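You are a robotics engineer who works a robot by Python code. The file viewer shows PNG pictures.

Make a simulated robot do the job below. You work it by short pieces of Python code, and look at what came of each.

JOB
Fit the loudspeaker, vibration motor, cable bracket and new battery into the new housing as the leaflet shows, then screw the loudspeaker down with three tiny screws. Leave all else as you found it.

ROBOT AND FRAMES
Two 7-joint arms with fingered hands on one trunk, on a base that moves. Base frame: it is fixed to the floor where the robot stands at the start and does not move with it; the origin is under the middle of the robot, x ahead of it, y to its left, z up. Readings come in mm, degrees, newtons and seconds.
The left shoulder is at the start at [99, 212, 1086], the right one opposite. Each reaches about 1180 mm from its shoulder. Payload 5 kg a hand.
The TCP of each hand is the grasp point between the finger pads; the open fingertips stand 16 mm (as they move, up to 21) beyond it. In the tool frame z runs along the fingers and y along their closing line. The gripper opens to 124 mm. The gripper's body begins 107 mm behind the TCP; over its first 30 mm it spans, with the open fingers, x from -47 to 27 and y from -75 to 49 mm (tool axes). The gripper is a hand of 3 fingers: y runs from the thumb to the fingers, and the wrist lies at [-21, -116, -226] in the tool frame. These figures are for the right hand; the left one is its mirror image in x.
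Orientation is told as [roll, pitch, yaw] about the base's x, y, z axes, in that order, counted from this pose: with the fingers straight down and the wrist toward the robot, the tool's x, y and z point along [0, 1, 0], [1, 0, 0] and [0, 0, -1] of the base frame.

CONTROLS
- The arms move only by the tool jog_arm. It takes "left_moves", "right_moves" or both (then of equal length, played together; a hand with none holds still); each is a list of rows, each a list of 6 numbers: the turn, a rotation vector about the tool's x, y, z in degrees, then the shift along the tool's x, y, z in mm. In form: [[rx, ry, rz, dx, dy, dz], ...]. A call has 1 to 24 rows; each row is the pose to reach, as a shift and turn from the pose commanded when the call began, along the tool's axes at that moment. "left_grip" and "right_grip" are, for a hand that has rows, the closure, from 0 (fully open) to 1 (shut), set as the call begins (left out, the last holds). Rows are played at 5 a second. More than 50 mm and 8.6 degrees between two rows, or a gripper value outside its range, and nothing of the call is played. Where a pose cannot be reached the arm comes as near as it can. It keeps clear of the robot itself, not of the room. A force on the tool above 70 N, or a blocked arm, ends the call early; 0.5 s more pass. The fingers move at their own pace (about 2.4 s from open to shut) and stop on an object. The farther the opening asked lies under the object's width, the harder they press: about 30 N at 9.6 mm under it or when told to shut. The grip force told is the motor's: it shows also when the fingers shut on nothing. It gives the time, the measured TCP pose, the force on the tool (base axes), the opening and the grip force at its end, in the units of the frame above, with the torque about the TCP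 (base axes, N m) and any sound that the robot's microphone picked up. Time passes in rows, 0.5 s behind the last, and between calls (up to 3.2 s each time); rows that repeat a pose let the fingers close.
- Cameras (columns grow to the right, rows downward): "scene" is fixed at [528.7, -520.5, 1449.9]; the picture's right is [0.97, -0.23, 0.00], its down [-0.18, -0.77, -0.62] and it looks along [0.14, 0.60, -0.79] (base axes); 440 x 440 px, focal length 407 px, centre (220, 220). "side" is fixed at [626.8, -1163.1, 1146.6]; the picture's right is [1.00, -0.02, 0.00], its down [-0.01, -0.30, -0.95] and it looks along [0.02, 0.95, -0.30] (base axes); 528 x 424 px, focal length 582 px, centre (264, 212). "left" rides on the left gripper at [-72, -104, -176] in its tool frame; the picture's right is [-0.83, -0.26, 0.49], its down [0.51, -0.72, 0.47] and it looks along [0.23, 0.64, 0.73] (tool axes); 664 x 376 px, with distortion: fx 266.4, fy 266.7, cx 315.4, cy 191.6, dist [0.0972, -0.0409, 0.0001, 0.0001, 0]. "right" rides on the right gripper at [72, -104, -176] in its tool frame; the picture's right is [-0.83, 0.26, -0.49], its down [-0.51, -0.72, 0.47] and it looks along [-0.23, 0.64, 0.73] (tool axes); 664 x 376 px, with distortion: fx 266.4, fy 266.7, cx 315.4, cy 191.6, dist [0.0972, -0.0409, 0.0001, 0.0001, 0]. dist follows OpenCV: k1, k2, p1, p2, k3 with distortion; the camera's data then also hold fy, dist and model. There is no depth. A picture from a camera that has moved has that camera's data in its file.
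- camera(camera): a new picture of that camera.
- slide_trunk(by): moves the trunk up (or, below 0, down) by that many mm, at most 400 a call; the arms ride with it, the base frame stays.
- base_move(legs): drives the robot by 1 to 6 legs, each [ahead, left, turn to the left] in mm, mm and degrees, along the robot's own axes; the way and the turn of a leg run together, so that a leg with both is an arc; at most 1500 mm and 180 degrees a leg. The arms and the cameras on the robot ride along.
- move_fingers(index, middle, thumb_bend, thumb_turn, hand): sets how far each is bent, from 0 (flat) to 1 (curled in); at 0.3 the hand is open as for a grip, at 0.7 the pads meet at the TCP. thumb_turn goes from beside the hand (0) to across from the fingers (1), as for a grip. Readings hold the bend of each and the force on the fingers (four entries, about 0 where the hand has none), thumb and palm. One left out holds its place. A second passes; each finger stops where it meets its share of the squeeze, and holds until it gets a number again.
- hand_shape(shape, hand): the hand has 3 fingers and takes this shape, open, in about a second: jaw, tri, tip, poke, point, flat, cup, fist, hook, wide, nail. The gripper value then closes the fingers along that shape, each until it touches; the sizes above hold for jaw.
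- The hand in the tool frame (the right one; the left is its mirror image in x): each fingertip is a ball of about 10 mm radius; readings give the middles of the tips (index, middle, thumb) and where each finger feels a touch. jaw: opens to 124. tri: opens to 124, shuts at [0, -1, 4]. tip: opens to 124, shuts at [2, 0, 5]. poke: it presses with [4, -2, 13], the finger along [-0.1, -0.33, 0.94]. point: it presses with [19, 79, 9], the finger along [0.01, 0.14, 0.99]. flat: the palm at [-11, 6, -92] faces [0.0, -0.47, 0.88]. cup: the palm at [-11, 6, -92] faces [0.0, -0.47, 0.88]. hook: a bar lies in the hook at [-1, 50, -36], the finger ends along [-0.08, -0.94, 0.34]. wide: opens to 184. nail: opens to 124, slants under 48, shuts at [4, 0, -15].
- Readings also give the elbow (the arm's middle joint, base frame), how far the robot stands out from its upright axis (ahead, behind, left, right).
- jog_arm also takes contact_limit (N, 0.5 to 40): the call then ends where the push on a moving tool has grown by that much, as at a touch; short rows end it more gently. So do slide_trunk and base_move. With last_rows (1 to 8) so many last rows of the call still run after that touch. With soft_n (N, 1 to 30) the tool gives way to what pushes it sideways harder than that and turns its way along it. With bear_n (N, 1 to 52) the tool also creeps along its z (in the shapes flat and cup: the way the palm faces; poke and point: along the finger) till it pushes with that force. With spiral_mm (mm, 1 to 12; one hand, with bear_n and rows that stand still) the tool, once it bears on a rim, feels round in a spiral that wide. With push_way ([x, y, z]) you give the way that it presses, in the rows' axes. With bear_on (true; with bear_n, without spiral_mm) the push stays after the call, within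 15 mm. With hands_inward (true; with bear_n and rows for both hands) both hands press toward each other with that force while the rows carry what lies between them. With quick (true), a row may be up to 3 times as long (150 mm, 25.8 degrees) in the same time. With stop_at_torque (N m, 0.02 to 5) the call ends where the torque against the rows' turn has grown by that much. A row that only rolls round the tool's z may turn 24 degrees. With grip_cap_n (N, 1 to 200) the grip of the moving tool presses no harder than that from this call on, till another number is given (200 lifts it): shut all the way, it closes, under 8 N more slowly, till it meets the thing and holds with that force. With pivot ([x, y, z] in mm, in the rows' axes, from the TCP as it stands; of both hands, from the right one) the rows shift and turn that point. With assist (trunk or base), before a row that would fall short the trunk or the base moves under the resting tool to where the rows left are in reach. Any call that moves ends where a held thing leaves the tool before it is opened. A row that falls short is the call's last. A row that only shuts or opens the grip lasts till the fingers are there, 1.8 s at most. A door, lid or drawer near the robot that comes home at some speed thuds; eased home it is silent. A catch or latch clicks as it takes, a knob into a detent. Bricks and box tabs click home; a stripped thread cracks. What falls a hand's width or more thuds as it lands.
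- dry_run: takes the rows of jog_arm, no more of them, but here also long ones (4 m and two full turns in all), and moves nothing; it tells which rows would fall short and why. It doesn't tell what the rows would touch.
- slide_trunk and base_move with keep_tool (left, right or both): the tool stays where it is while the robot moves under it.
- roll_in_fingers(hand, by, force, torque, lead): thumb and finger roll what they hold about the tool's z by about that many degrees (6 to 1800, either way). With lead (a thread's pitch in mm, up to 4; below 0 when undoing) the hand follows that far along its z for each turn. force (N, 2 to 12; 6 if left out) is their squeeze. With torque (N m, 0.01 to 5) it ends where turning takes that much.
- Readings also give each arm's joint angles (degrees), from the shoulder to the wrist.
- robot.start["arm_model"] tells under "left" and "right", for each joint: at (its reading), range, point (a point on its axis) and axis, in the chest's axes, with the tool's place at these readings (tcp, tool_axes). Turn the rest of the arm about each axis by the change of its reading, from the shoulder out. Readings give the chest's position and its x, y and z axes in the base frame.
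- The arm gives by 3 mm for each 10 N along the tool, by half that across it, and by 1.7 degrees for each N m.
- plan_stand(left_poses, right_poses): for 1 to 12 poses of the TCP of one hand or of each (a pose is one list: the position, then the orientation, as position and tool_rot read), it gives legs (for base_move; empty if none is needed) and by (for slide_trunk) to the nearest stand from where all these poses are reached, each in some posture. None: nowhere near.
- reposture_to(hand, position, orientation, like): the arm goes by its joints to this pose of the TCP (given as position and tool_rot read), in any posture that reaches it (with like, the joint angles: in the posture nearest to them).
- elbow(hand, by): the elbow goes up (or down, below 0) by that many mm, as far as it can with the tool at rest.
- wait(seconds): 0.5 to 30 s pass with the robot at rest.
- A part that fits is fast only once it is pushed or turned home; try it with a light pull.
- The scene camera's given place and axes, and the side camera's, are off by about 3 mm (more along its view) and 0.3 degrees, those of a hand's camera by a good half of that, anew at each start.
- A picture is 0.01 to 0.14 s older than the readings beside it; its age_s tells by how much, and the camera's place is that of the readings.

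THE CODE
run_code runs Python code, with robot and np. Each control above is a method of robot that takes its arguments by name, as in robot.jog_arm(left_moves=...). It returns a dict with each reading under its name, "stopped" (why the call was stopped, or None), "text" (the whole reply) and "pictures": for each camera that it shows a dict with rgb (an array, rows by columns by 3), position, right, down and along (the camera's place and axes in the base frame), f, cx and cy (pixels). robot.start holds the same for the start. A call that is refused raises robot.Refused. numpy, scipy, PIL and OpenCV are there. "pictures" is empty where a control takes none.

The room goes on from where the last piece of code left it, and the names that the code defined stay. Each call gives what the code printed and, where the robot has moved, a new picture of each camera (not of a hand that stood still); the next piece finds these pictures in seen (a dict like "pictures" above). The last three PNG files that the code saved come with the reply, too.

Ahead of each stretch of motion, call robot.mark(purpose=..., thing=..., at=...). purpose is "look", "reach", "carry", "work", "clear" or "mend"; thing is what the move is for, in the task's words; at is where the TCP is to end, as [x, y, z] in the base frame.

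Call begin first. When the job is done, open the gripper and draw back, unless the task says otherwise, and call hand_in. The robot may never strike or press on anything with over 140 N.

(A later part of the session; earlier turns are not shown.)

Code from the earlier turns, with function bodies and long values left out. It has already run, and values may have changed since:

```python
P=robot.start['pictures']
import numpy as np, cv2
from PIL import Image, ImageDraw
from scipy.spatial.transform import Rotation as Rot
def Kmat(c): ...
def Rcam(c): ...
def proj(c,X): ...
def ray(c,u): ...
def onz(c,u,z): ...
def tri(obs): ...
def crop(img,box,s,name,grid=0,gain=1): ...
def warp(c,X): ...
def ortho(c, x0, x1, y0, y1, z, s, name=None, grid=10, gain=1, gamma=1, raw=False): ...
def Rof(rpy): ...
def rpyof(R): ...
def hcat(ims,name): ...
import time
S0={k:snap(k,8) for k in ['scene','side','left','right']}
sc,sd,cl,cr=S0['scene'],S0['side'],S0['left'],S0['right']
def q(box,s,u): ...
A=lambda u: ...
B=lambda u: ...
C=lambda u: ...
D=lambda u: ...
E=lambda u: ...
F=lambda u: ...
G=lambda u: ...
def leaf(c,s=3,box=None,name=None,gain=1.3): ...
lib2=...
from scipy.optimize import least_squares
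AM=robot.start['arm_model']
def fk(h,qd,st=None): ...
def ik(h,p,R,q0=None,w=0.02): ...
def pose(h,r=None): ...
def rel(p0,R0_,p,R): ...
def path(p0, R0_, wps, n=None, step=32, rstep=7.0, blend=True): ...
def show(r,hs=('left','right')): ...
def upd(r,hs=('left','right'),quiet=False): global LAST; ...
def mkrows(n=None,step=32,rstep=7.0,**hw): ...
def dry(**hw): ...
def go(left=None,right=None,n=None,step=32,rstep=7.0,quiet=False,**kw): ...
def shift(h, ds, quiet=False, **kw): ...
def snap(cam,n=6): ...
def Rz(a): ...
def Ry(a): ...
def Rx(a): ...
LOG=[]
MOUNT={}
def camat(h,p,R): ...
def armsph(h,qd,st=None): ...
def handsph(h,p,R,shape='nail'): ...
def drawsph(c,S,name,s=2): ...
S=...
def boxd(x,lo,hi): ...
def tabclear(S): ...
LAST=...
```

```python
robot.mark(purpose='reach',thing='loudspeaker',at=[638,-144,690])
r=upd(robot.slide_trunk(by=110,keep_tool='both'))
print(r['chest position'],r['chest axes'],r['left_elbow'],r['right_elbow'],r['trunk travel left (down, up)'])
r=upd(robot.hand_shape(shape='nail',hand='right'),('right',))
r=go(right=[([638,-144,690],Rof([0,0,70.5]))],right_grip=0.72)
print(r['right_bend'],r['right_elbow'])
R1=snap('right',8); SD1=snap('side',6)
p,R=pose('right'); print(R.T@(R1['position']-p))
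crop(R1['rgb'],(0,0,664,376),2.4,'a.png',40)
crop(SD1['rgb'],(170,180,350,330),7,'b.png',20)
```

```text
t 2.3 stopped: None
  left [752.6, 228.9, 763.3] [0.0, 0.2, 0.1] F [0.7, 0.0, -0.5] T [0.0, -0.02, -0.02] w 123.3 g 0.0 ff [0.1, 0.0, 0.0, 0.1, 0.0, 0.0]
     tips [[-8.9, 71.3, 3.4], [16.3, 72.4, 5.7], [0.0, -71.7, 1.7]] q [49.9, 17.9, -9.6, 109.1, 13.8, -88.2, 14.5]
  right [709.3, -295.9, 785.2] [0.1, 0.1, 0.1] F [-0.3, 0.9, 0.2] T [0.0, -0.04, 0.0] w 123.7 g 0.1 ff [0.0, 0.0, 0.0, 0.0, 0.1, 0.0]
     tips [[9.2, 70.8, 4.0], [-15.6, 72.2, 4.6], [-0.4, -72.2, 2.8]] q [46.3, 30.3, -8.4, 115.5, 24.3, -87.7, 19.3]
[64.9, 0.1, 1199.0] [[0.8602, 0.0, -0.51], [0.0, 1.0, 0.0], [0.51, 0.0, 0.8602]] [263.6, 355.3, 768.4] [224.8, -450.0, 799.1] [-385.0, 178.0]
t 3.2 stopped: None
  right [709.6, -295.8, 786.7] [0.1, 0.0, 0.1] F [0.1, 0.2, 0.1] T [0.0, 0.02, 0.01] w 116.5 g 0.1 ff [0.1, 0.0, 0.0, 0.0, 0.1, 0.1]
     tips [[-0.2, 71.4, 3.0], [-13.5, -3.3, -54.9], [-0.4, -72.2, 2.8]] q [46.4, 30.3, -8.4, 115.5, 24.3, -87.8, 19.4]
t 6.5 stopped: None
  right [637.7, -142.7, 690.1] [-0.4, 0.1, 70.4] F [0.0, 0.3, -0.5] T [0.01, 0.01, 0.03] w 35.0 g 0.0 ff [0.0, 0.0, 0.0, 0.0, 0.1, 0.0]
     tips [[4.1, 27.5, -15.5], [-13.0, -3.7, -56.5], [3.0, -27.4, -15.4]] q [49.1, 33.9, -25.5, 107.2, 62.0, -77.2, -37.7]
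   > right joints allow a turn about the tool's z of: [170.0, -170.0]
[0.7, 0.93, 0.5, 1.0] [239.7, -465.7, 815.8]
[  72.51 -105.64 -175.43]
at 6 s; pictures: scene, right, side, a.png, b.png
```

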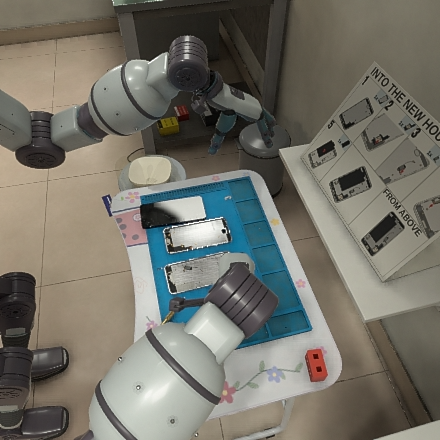

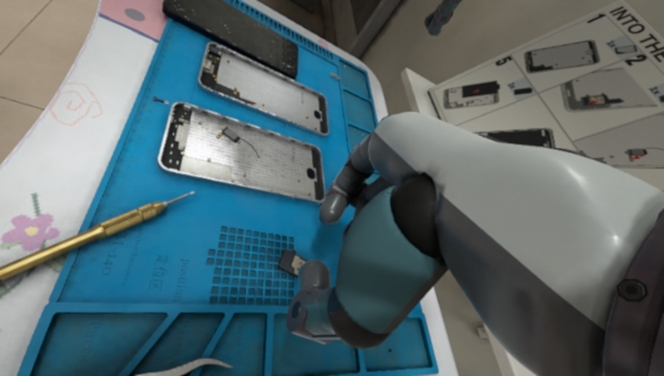

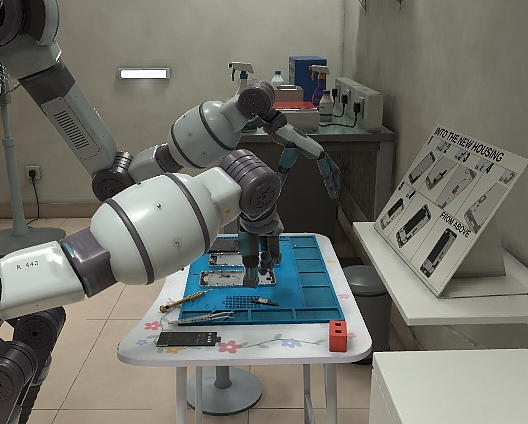

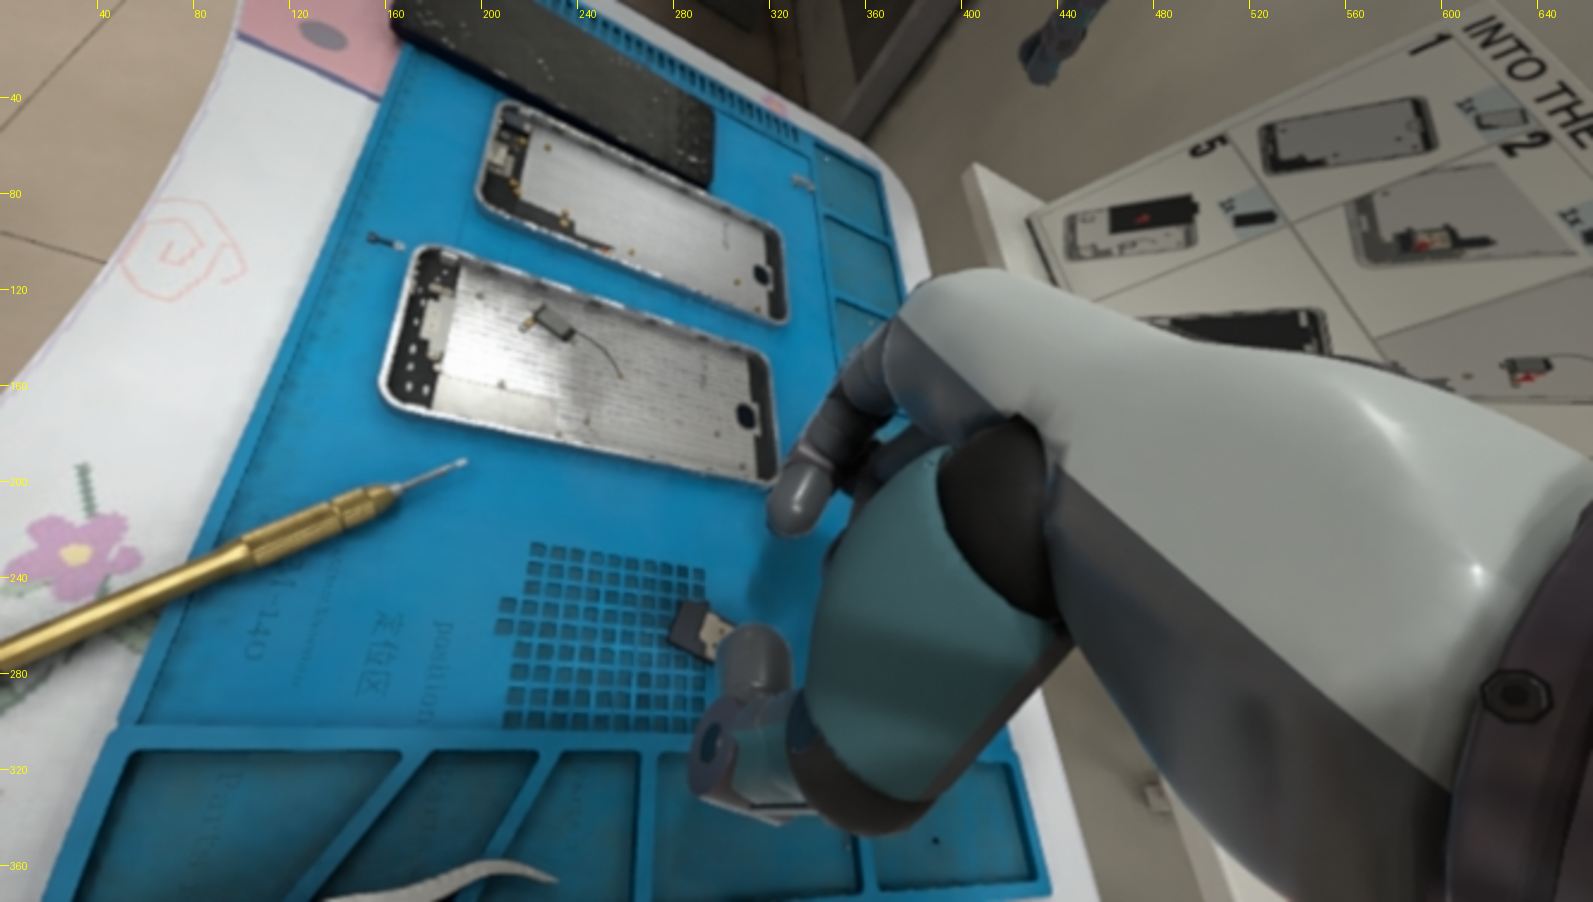

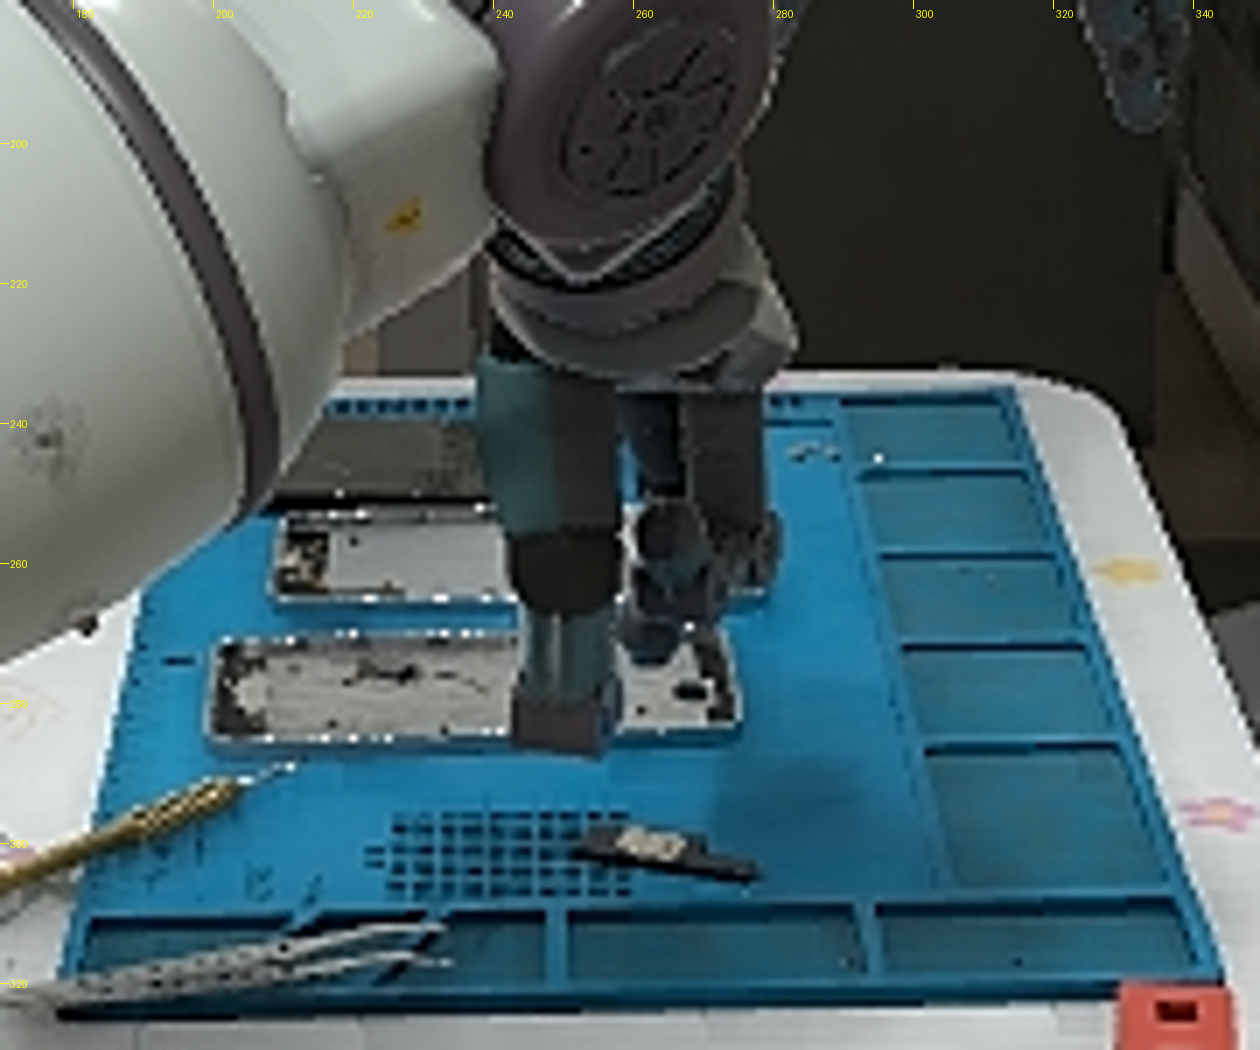

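```python
from scipy.optimize import minimize
CM={'left':(np.array([-72,-104,-176.]),MOUNT['left'][1]),'right':(np.array([72,-104,-176.]),MOUNT['right'][1])}
def camat(h,p,R):
    c={k:v for k,v in P[h].items() if k!='rgb'}; c['position']=p+R@CM[h][0]; M=CM[h][1]@R.T; c['right'],c['down'],c['along']=M; return c
def handsph(h,p,R,shape='nail'):
    s=1 if h=='right' else -1
    L=[((-21,-116,-226),42),((-18,-80,-190),42),((-15,-45,-155),42),((-12,-15,-120),40),((-8,20,-100),36),((-5,50,-80),28),((0,58,-45),20),((3,45,-22),14),((3,18,-15),12),((-10,20,-50),24),((0,-35,-95),26),((0,-52,-65),22),((0,-55,-28),16),((3,-35,-18),12),((3,-14,-15),12),((72,-104,-176),22),((45,-108,-195),22)]
    return [(p+R@(np.array(c,float)*[s,1,1]),r) for c,r in L]
def SA(S): return np.array([s[0] for s in S]),np.array([s[1] for s in S],float)
def sdist(A,B):
    (a,ra),(b,rb)=SA(A),SA(B); return (np.linalg.norm(a[:,None]-b[None],axis=2)-ra[:,None]-rb[None])
def res_at(c,T):
    v=T-c['position']; d=np.linalg.norm(v); ca=(v@c['along'])/d
    return d*ca**1.5/c['f']
def envclear(S):
    a,r=SA(S)
    def bd(lo,hi): return np.linalg.norm(np.maximum(0,np.maximum(np.array(lo)-a,a-np.array(hi))),axis=1)-r
    return np.r_[bd((400,-345,600),(825,255,656)), bd((880,-260,600),(1200,330,668)), bd((940,-200,600),(1200,280,930))]
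def plan_view(h,Ts,az,el,obst,q0=None,clr=22,oclr=25,umax=630,wel=1.0,waz=1.0,wq=0.004,verbose=True,ntry=4,seed=0):
    Ts=np.array(Ts,float); T=Ts.mean(0); qc=np.array(LAST[h+'_joint angles']); rg=np.array(AM[h]['range'])
    def f(qd,out=False):
        p,R,pts=fk(h,qd); c=camat(h,p,R); S=armsph(h,qd)+handsph(h,p,R)
        u=proj(c,Ts); v=c['position']-T
        if h=='right': u[:,0]=631-u[:,0]
        a=np.degrees(np.arctan2(v[1],v[0])); e=np.degrees(np.arcsin(v[2]/np.linalg.norm(v)))
        lim=umax if h=='left' else umax-33
        ec=envclear(S); oc=sdist(S,obst).min(1) if obst else np.array([999.])
        body=np.array([np.hypot(x[0]-30,x[1])-r-150 for x,r in S[2:]])
        rr=np.r_[res_at(c,T)*12,waz*0.08*((a-az+180)%360-180),wel*0.1*(e-el),np.maximum(0,clr-ec),np.maximum(0,oclr-oc),np.maximum(0,-body)*.3,
            .2*np.maximum(0,u[:,0]-lim),.2*np.maximum(0,400-u[:,0]),.2*np.maximum(0,u[:,1]-350),.2*np.maximum(0,30-u[:,1]),wq*(qd-qc),
            .3*np.maximum(0,qd-rg[:,1]+8),.3*np.maximum(0,rg[:,0]+8-qd)]
        if out: return dict(p=p,R=R,rpy=rpyof(R),cam=c['position'],res=res_at(c,T),az=a,el=e,u=proj(c,Ts),env=ec.min(),obs=oc.min(),q=qd,elbow=pts[3])
        return rr
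    rs=np.random.RandomState(seed); best=[]
    for k in range(ntry):
        x0=np.array(q0 if q0 is not None else qc,float)+(rs.randn(7)*20 if k else 0)
        s=least_squares(f,np.clip(x0,rg[:,0]+2,rg[:,1]-2),bounds=(rg[:,0],rg[:,1]),max_nfev=60); best.append((s.cost,s.x))
    best.sort(key=lambda b:b[0]); o=f(best[0][1],True); o['cost']=best[0][0]
    if verbose: print({k:(np.round(v,2).tolist()) for k,v in o.items() if k!='R'})
    return o
def rightobst(ps):
    S=[]
    for p,R in ps:
        qq,e=ik('right',np.array(p,float),R); S+=armsph('right',qq)+handsph('right',np.array(p,float),R)
    return S
ob=rightobst([([558,38,645],Rof([0,0,91])),([558,38,690],Rof([0,0,91]))])
t=time.time()
for az,el in ((165,45),(135,50),(110,55)):
    V=plan_view('left',[[535,30,652],[590,30,652],[535,100,652],[590,60,652]],az,el,ob)
print(time.time()-t)
ortho(R1,490,700,-100,120,649,6,'a.png',20)
```

```text
code11:15: RuntimeWarning: invalid value encountered in scalar power
  return d*ca**1.5/c['f']
{'p': [611.82, 208.1, 678.74], 'rpy': [24.91, 3.2, -17.65], 'cam': [477.47, 104.53, 813.66], 'res': 0.47, 'az': 149.78, 'el': 58.67, 'u': [[631.41, 37.6], [504.85, 28.73], [519.59, 182.65], [470.67, 82.33]], 'env': 22.06, 'obs': 24.78, 'q': [39.69, 33.65, -32.91, 123.06, 0.69, -85.13, 14.93], 'elbow': [176.14, 460.58, 789.62], 'cost': 17.99}
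{'p': [628.15, 201.99, 679.23], 'rpy': [25.77, 4.68, -23.05], 'cam': [486.97, 108.46, 814.49], 'res': 0.47, 'az': 144.71, 'el': 60.34, 'u': [[632.16, 28.89], [498.37, 31.05], [536.03, 182.89], [469.43, 85.77]], 'env': 21.92, 'obs': 24.9, 'q': [41.51, 33.05, -32.9, 121.16, 3.66, -83.42, 8.89], 'elbow': [189.22, 456.31, 790.27], 'cost': 16.62}
{'p': [673.18, 167.24, 678.98], 'rpy': [26.09, 3.19, -39.74], 'cam': [507.91, 119.91, 810.99], 'res': 0.45, 'az': 130.06, 'el': 61.92, 'u': [[631.66, 29.05], [486.22, 62.22], [594.62, 196.92], [473.15, 114.7]], 'env': 22.12, 'obs': 25.05, 'q': [44.94, 32.33, -33.28, 116.48, 12.84, -72.9, -6.11], 'elbow': [213.54, 450.95, 794.32], 'cost': 16.03}
9.543388605117798
at 6 s; pictures: a.png
```

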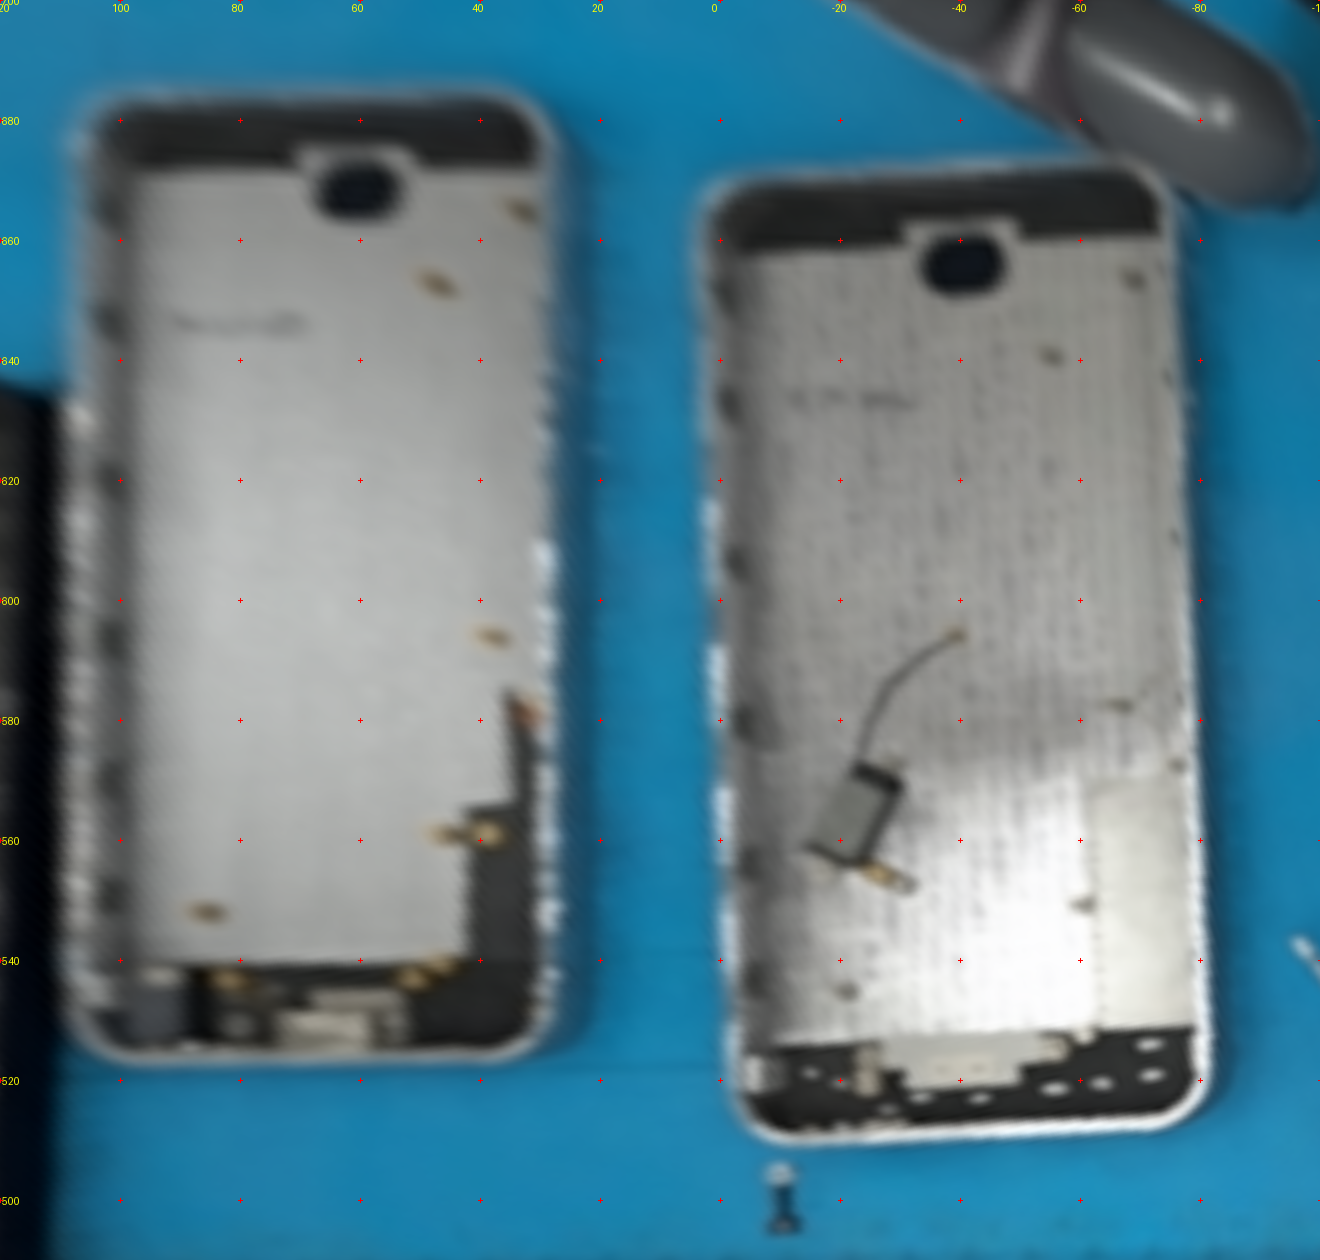

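```python
def res_at(c,T):
    v=T-c['position']; d=np.linalg.norm(v); ca=max((v@c['along'])/d,0.3)
    return d*ca**1.5/c['f']
t=time.time()
for az,el in ((170,35),(135,40),(90,40),(45,40)):
    V=plan_view('left',[[540,40,652],[585,32,652]],az,el,ob,ntry=10,wq=0.002)
V=plan_view('left',[[535,30,652],[590,30,652],[535,90,652]],135,70,rightobst([([638,-144,690],Rof([0,0,70]))]),ntry=10,wq=0.002,waz=0.1,wel=.3)
print(time.time()-t)
```

```text
{'p': [481.32, -103.79, 711.83], 'rpy': [63.59, 31.97, -131.7], 'cam': [393.52, 82.79, 778.61], 'res': 0.41, 'az': 164.52, 'el': 35.83, 'u': [[629.87, 292.78], [629.23, 350.41]], 'env': 22.09, 'obs': 25.08, 'q': [36.64, 29.57, -51.63, 130.72, 27.45, -57.17, -108.51], 'elbow': [149.11, 423.37, 763.55], 'cost': 12.36}
{'p': [697.77, 143.21, 698.32], 'rpy': [32.77, -6.91, -52.31], 'cam': [503.33, 140.04, 794.04], 'res': 0.41, 'az': 119.63, 'el': 49.88, 'u': [[631.35, 29.13], [509.55, 69.24]], 'env': 39.52, 'obs': 24.84, 'q': [47.96, 40.27, -40.79, 117.07, 13.53, -53.7, -5.93], 'elbow': [221.16, 503.09, 834.0], 'cost': 13.52}
{'p': [688.98, 22.15, 709.64], 'rpy': [-4.92, -41.64, -56.63], 'cam': [532.58, 156.66, 776.2], 'res': 0.39, 'az': 103.93, 'el': 44.97, 'u': [[631.24, 350.55], [498.24, 327.82]], 'env': 21.94, 'obs': 24.93, 'q': [40.49, 27.03, -23.3, 100.55, 90.34, -39.74, -58.67], 'elbow': [188.48, 416.54, 768.25], 'cost': 11.84}
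{'p': [738.12, 16.28, 677.8], 'rpy': [22.72, 1.68, -93.34], 'cam': [609.78, 123.96, 815.33], 'res': 0.42, 'az': 61.74, 'el': 58.56, 'u': [[631.79, 28.75], [522.98, 106.55]], 'env': 21.94, 'obs': 24.92, 'q': [55.58, 17.76, -29.45, 96.32, 50.42, -74.12, -68.86], 'elbow': [304.71, 340.86, 783.95], 'cost': 15.59}
{'p': [685.73, 129.84, 684.37], 'rpy': [45.78, -7.68, -40.96], 'cam': [485.11, 70.46, 740.98], 'res': 0.29, 'az': 163.31, 'el': 51.32, 'u': [[630.84, 29.95], [458.32, 91.35], [595.55, 271.35]], 'env': 22.0, 'obs': 106.01, 'q': [48.09, 35.46, -51.04, 116.97, -17.99, -65.04, 11.54], 'elbow': [225.25, 466.57, 808.43], 'cost': 6.09}
35.73526406288147
at 6 s; pictures: none, as the robot has not moved
```

```python
def check(h,wps,obst=None):
    qq=np.array(LAST[h+'_joint angles']); o='left' if h=='right' else 'right'
    obst=obst or armsph(o,LAST[o+'_joint angles'])+handsph(o,*pose(o)); out=[]
    for p,R in path(*pose(h),wps):
        qq,e=ik(h,p,R,qq); A_=armsph(h,qq); H_=handsph(h,p,R)
        out.append((round(e),round(envclear(A_).min()),round(envclear(H_).min()),round(sdist(A_+H_,obst).min())))
    print('ikerr,arm-env,hand-env,other:',out,qq)
wp=[(V['p']+[10,20,35],V['R']),(V['p']+[0,0,4],V['R'])]
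wp=[(V['p']+[0,0,4],V['R'])]
check('left',wp); dry(left=wp)
```

```text
ikerr,arm-env,hand-env,other: [(0, 125, 103, 238), (0, 120, 95, 220), (0, 117, 87, 203), (0, 115, 78, 190), (0, 107, 68, 180), (0, 99, 59, 172), (0, 92, 49, 151), (0, 84, 41, 134), (0, 75, 33, 119), (0, 68, 26, 105)] [ 38.47  26.9  -37.5  117.36 -18.38 -61.4   -2.43]
10 rows: every row is in reach
left fingertips at the last pose, as now bent (base frame): [[738.0, 80.0, 689.0], [749.0, 94.0, 706.0], [634.0, 177.0, 677.0]]
at 6 s; pictures: scene, side
```

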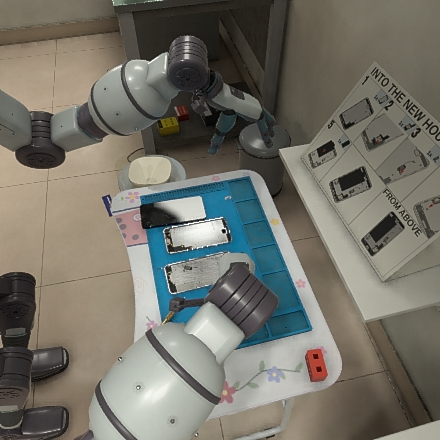

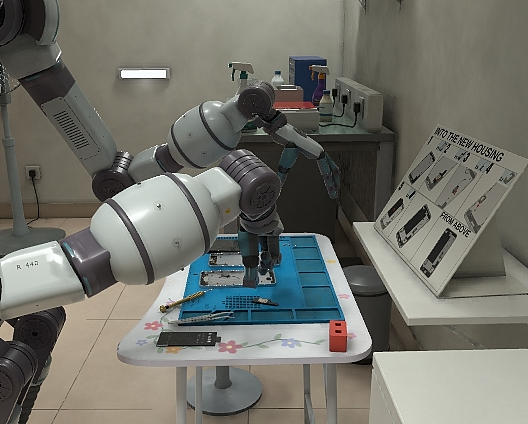

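```python
robot.mark(purpose='look',thing='loudspeaker seat in the new housing',at=[686,130,688])
upd(robot.hand_shape(shape='nail',hand='left'),('left',),True)
r=go(left=wp,left_grip=0.82)
L1=snap('left',10)
p,R=pose('left'); print(R.T@(L1['position']-p), r['left_elbow'])
crop(L1['rgb'],(0,0,664,376),2.4,'a.png',40)
ortho(L1,515,625,15,110,649,12,'b.png',10)
```

```text
t 9.9 stopped: None
  left [686.3, 130.7, 690.1] [45.8, -7.4, -41.1] F [0.6, 0.5, -0.1] T [-0.02, 0.04, -0.02] w 23.5 g 0.1 ff [0.0, 0.0, 0.1, 0.0, 0.1, 0.1]
     tips [[-4.9, 21.2, -14.3], [13.2, -4.2, -57.2], [-3.0, -23.1, -16.0]] q [38.4, 26.6, -37.2, 117.2, -18.2, -61.2, -3.0]
   > left joints allow a turn about the tool's z of: [180.0, -140.0]
[ -75.41 -105.78 -174.49] [171.4, 407.9, 761.1]
at 10 s; pictures: scene, left, side, a.png, b.png
```

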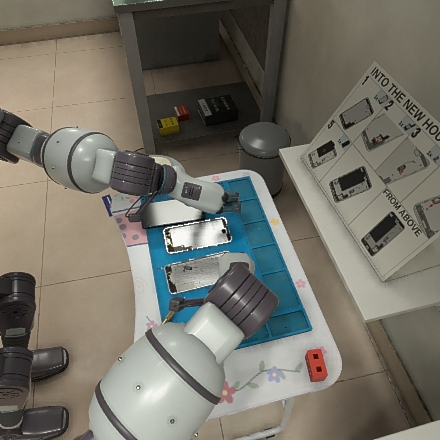

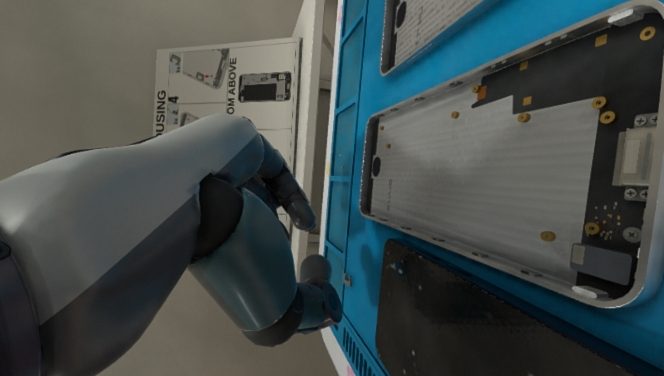

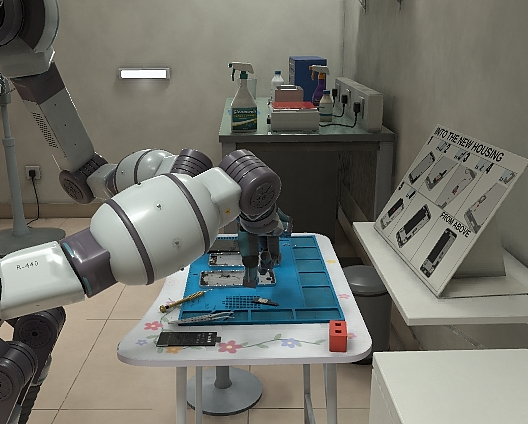

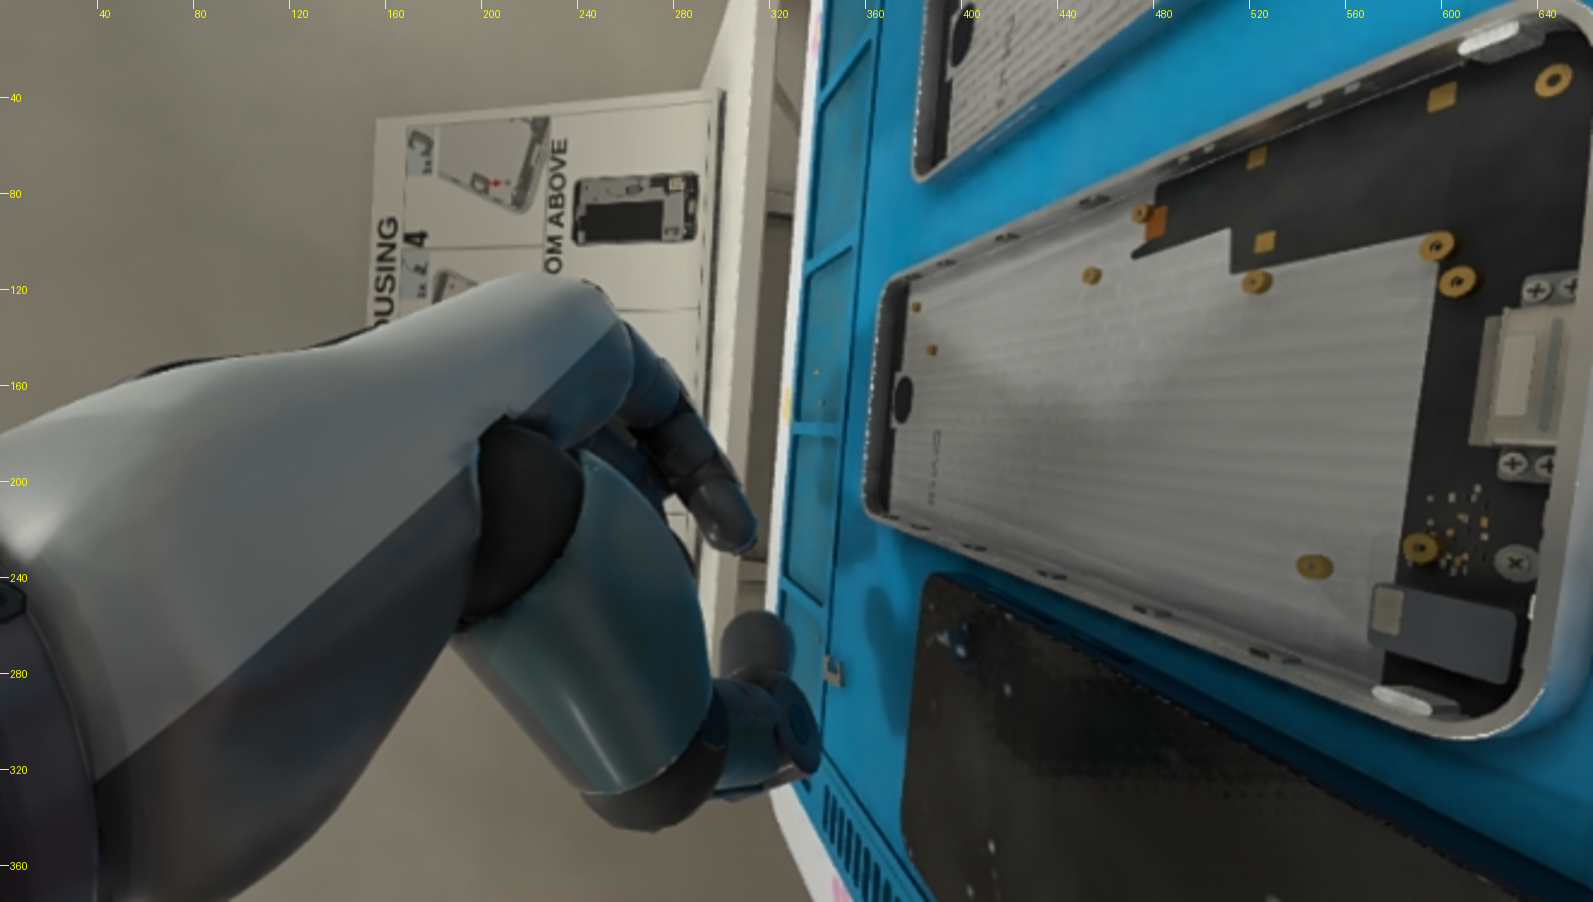

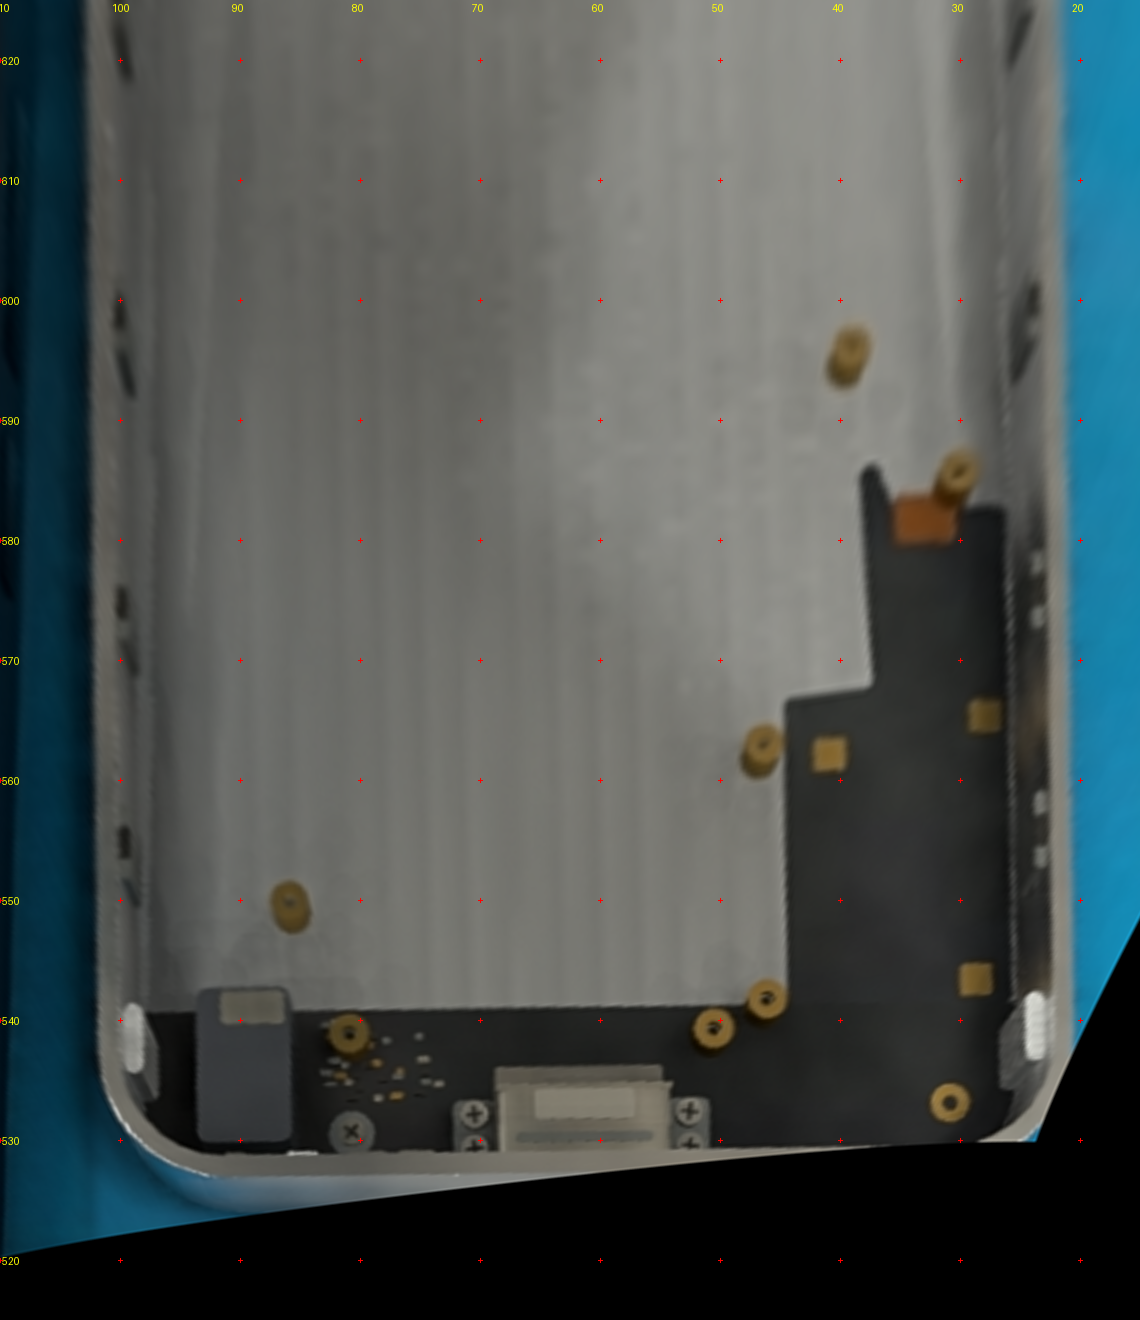

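```python
for c,h in ((S0['left'],'left'),(L1,'left'),(S0['right'],'right'),(R1,'right')):
    st=c.get('st',robot.start); p,R=pose(h,st)
    pf,Rf,_=fk(h,st[h+'_joint angles'],st)
    print(h,'cam-nominal (base)',c['position']-(p+R@CM[h][0]),'fk-meas',pf-p,'cam rot vs meas',np.degrees(Rot.from_matrix(Rcam(c).T@CM[h][1]@R.T).as_rotvec()), 'fk rot',np.degrees(Rot.from_matrix(Rf@R.T).as_rotvec()))
def toolplane(c,h,x,name,s=10,box=(-70,70,-70,15)):
    p,R=pose(h,c['st']); ys=np.arange(box[0],box[1],1/s); zs=np.arange(box[2],box[3],1/s)
    Xt=np.stack(np.broadcast_arrays(float(x),ys[None,:],zs[:,None]),-1)
    im=Image.fromarray(np.clip(warp(c,p+Xt@R.T)*1.6,0,255).astype(np.uint8)); d=ImageDraw.Draw(im)
    for y in range(box[0],box[1],10):
        d.text(((y-box[0])*s,2),str(y),fill='yellow')
        for z in range(box[2],box[3],10):
            u,v=(y-box[0])*s,(z-box[2])*s; d.line([u-2,v,u+2,v],fill='red'); d.line([u,v-2,u,v+2],fill='red')
    for z in range(box[2],box[3],10): d.text((2,(z-box[2])*s),str(z),fill='yellow')
    im.save(name)
im=crop(R1['rgb'],(260,140,400,350),6,None,10,1.7); d=ImageDraw.Draw(im); p,R=pose('right',R1['st'])
for tp in R1['st']['right_fingertips']:
    X=p+R@np.array(tp); u=(proj(R1,X)+.5-[260,140])*6; rr=10*266.4/((X-R1['position'])@R1['along'])*6
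    d.ellipse([u[0]-rr,u[1]-rr,u[0]+rr,u[1]+rr],outline='red')
im2=crop(L1['rgb'],(240,140,380,350),6,None,10,1.9); d=ImageDraw.Draw(im2); p,R=pose('left',L1['st'])
for tp in L1['st']['left_fingertips']:
    X=p+R@np.array(tp); u=(proj(L1,X)+.5-[240,140])*6; rr=10*266.4/((X-L1['position'])@L1['along'])*6
    d.ellipse([u[0]-rr,u[1]-rr,u[0]+rr,u[1]+rr],outline='red')
hcat([im,im2],'a.png')
toolplane(R1,'right',14,'b.png')
```

```text
left cam-nominal (base) [-1.63  1.38 -1.28] fk-meas [0.03 0.22 0.2 ] cam rot vs meas [-0. -0. -0.] fk rot [-0.04 -0.12 -0.08]
left cam-nominal (base) [-1.84 -0.11 -3.7 ] fk-meas [ 0.8  -1.22 -2.04] cam rot vs meas [-0.19 -0.06  0.25] fk rot [-0.15 -0.14 -0.01]
right cam-nominal (base) [-2.38 -1.31 -1.03] fk-meas [ 0.03 -0.85 -0.06] cam rot vs meas [0. 0. 0.] fk rot [-0.12 -0.07 -0.03]
right cam-nominal (base) [-1.03 -1.38 -0.57] fk-meas [ 1.27 -0.03 -1.33] cam rot vs meas [-0.08  0.31  0.04] fk rot [-0.12  0.09 -0.11]
at 10 s; pictures: a.png, b.png
```

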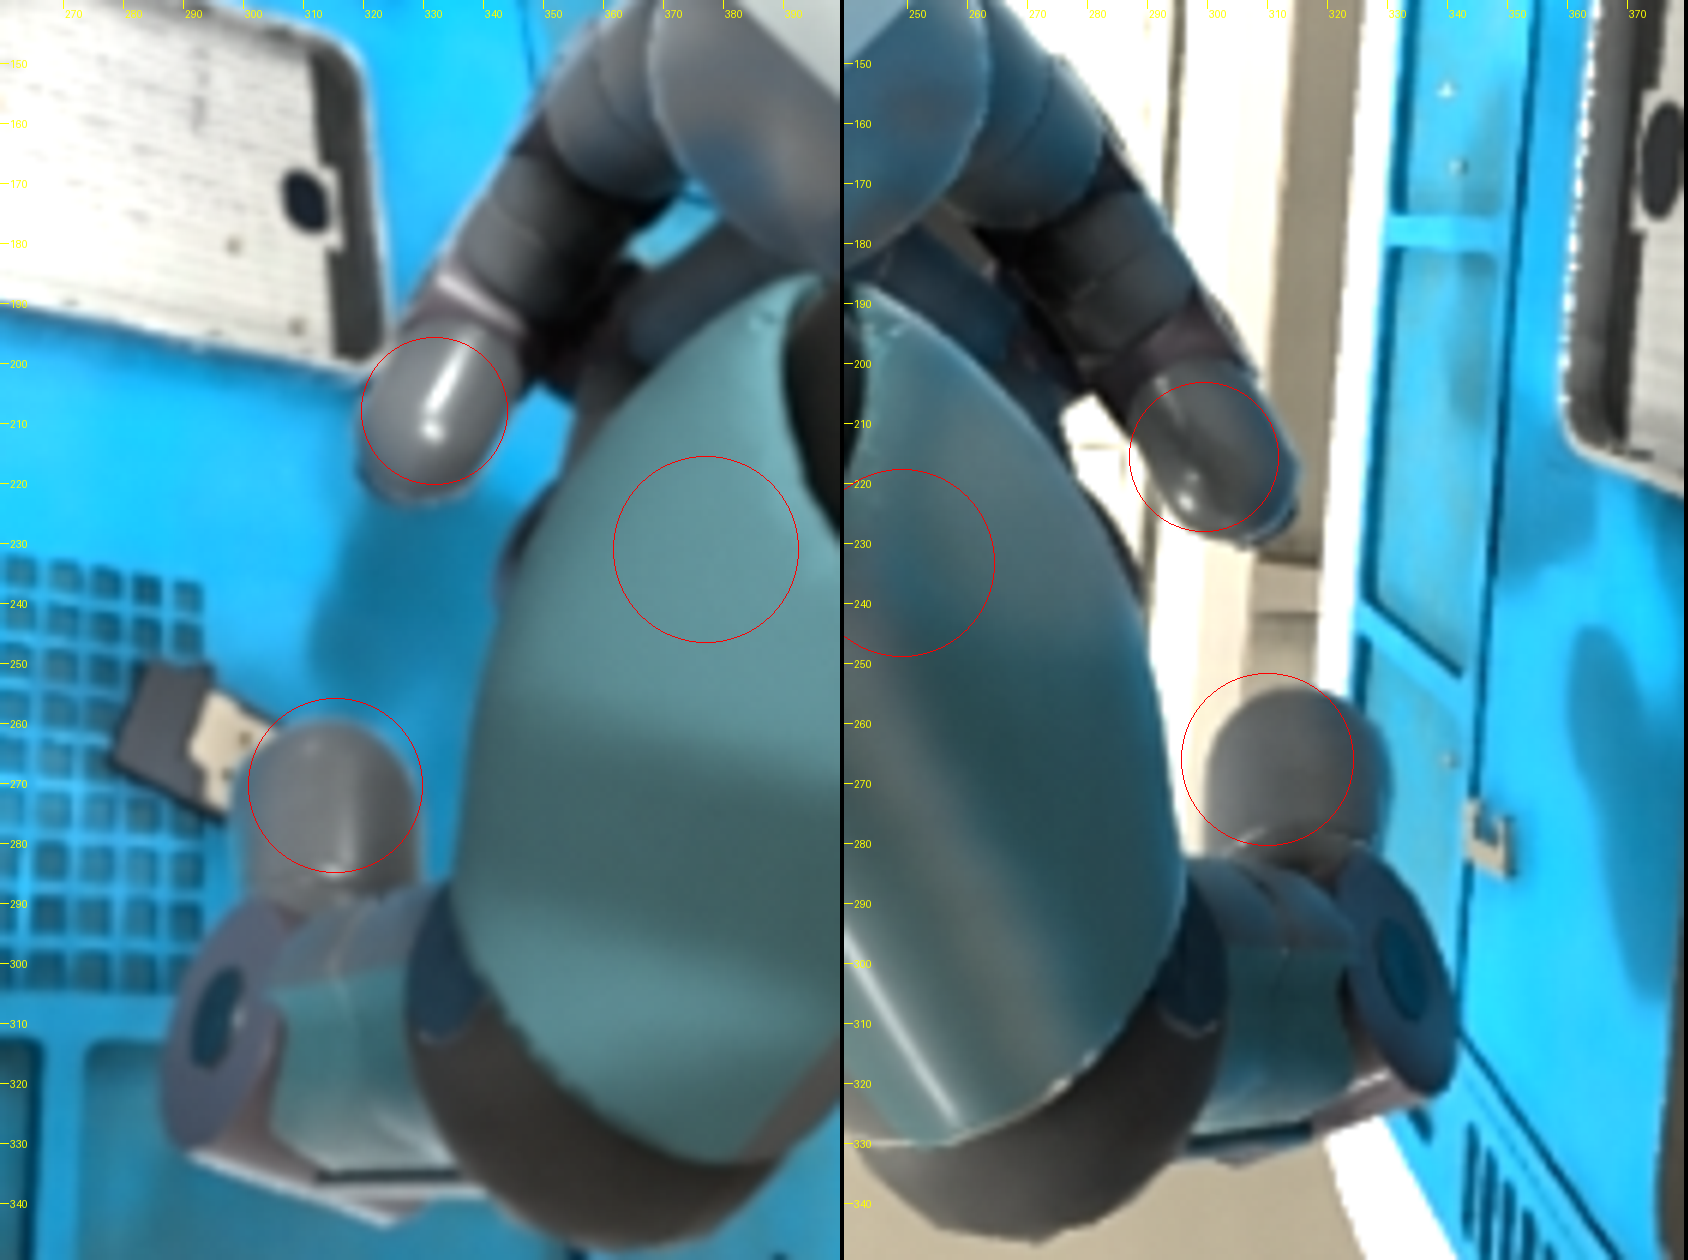

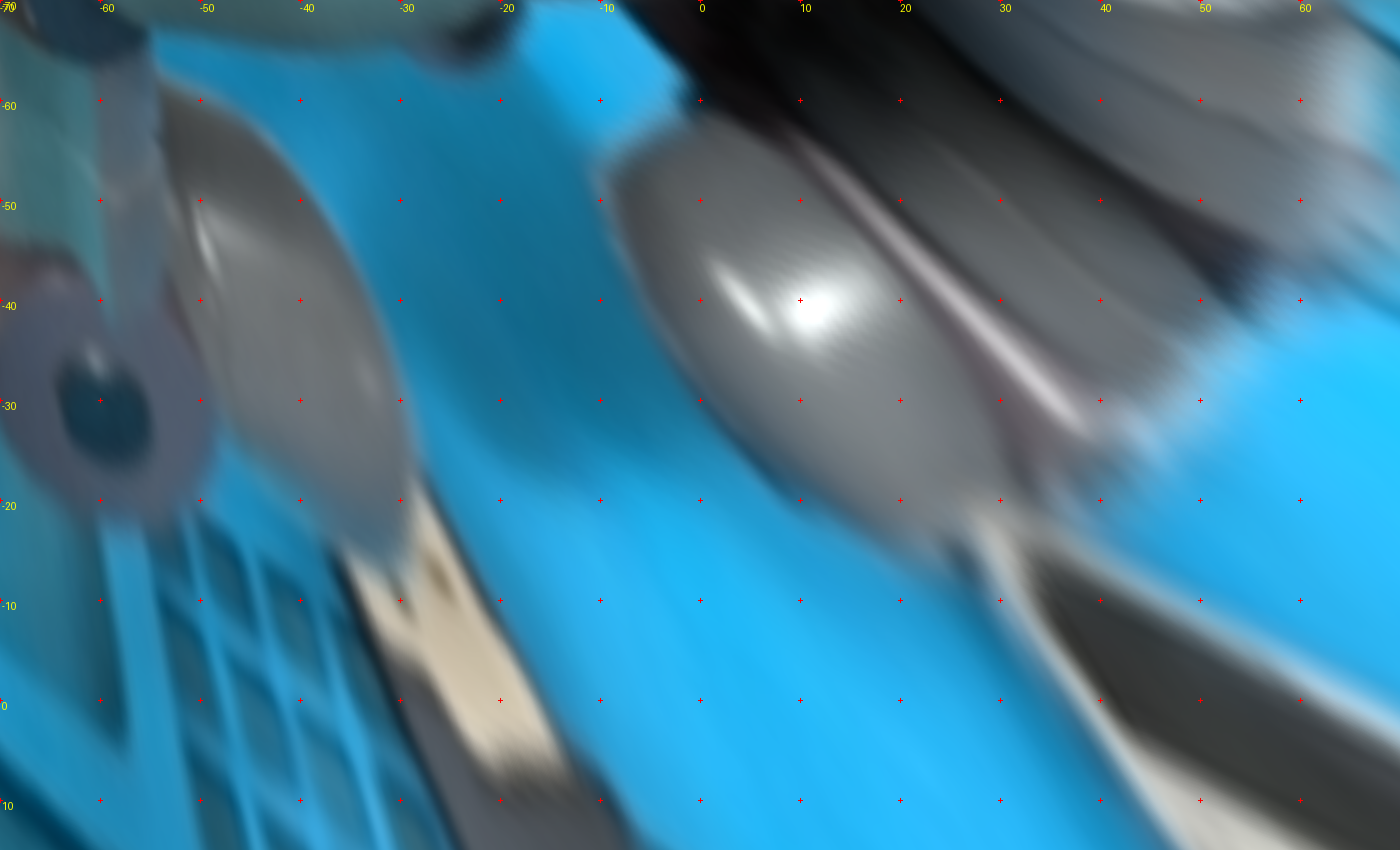

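```python
hcat([ortho(c,600,680,-185,-110,647,10,None,10,1.4) for c in (S0['right'],R1)],'a.png')
crop(S0['right']['rgb'],(20,250,130,330),12,'b.png',10,1.5)
crop(L1['rgb'],(440,0,664,160),7,'c.png',10,1.6)
```

```text
at 10 s; pictures: a.png, b.png, c.png
```

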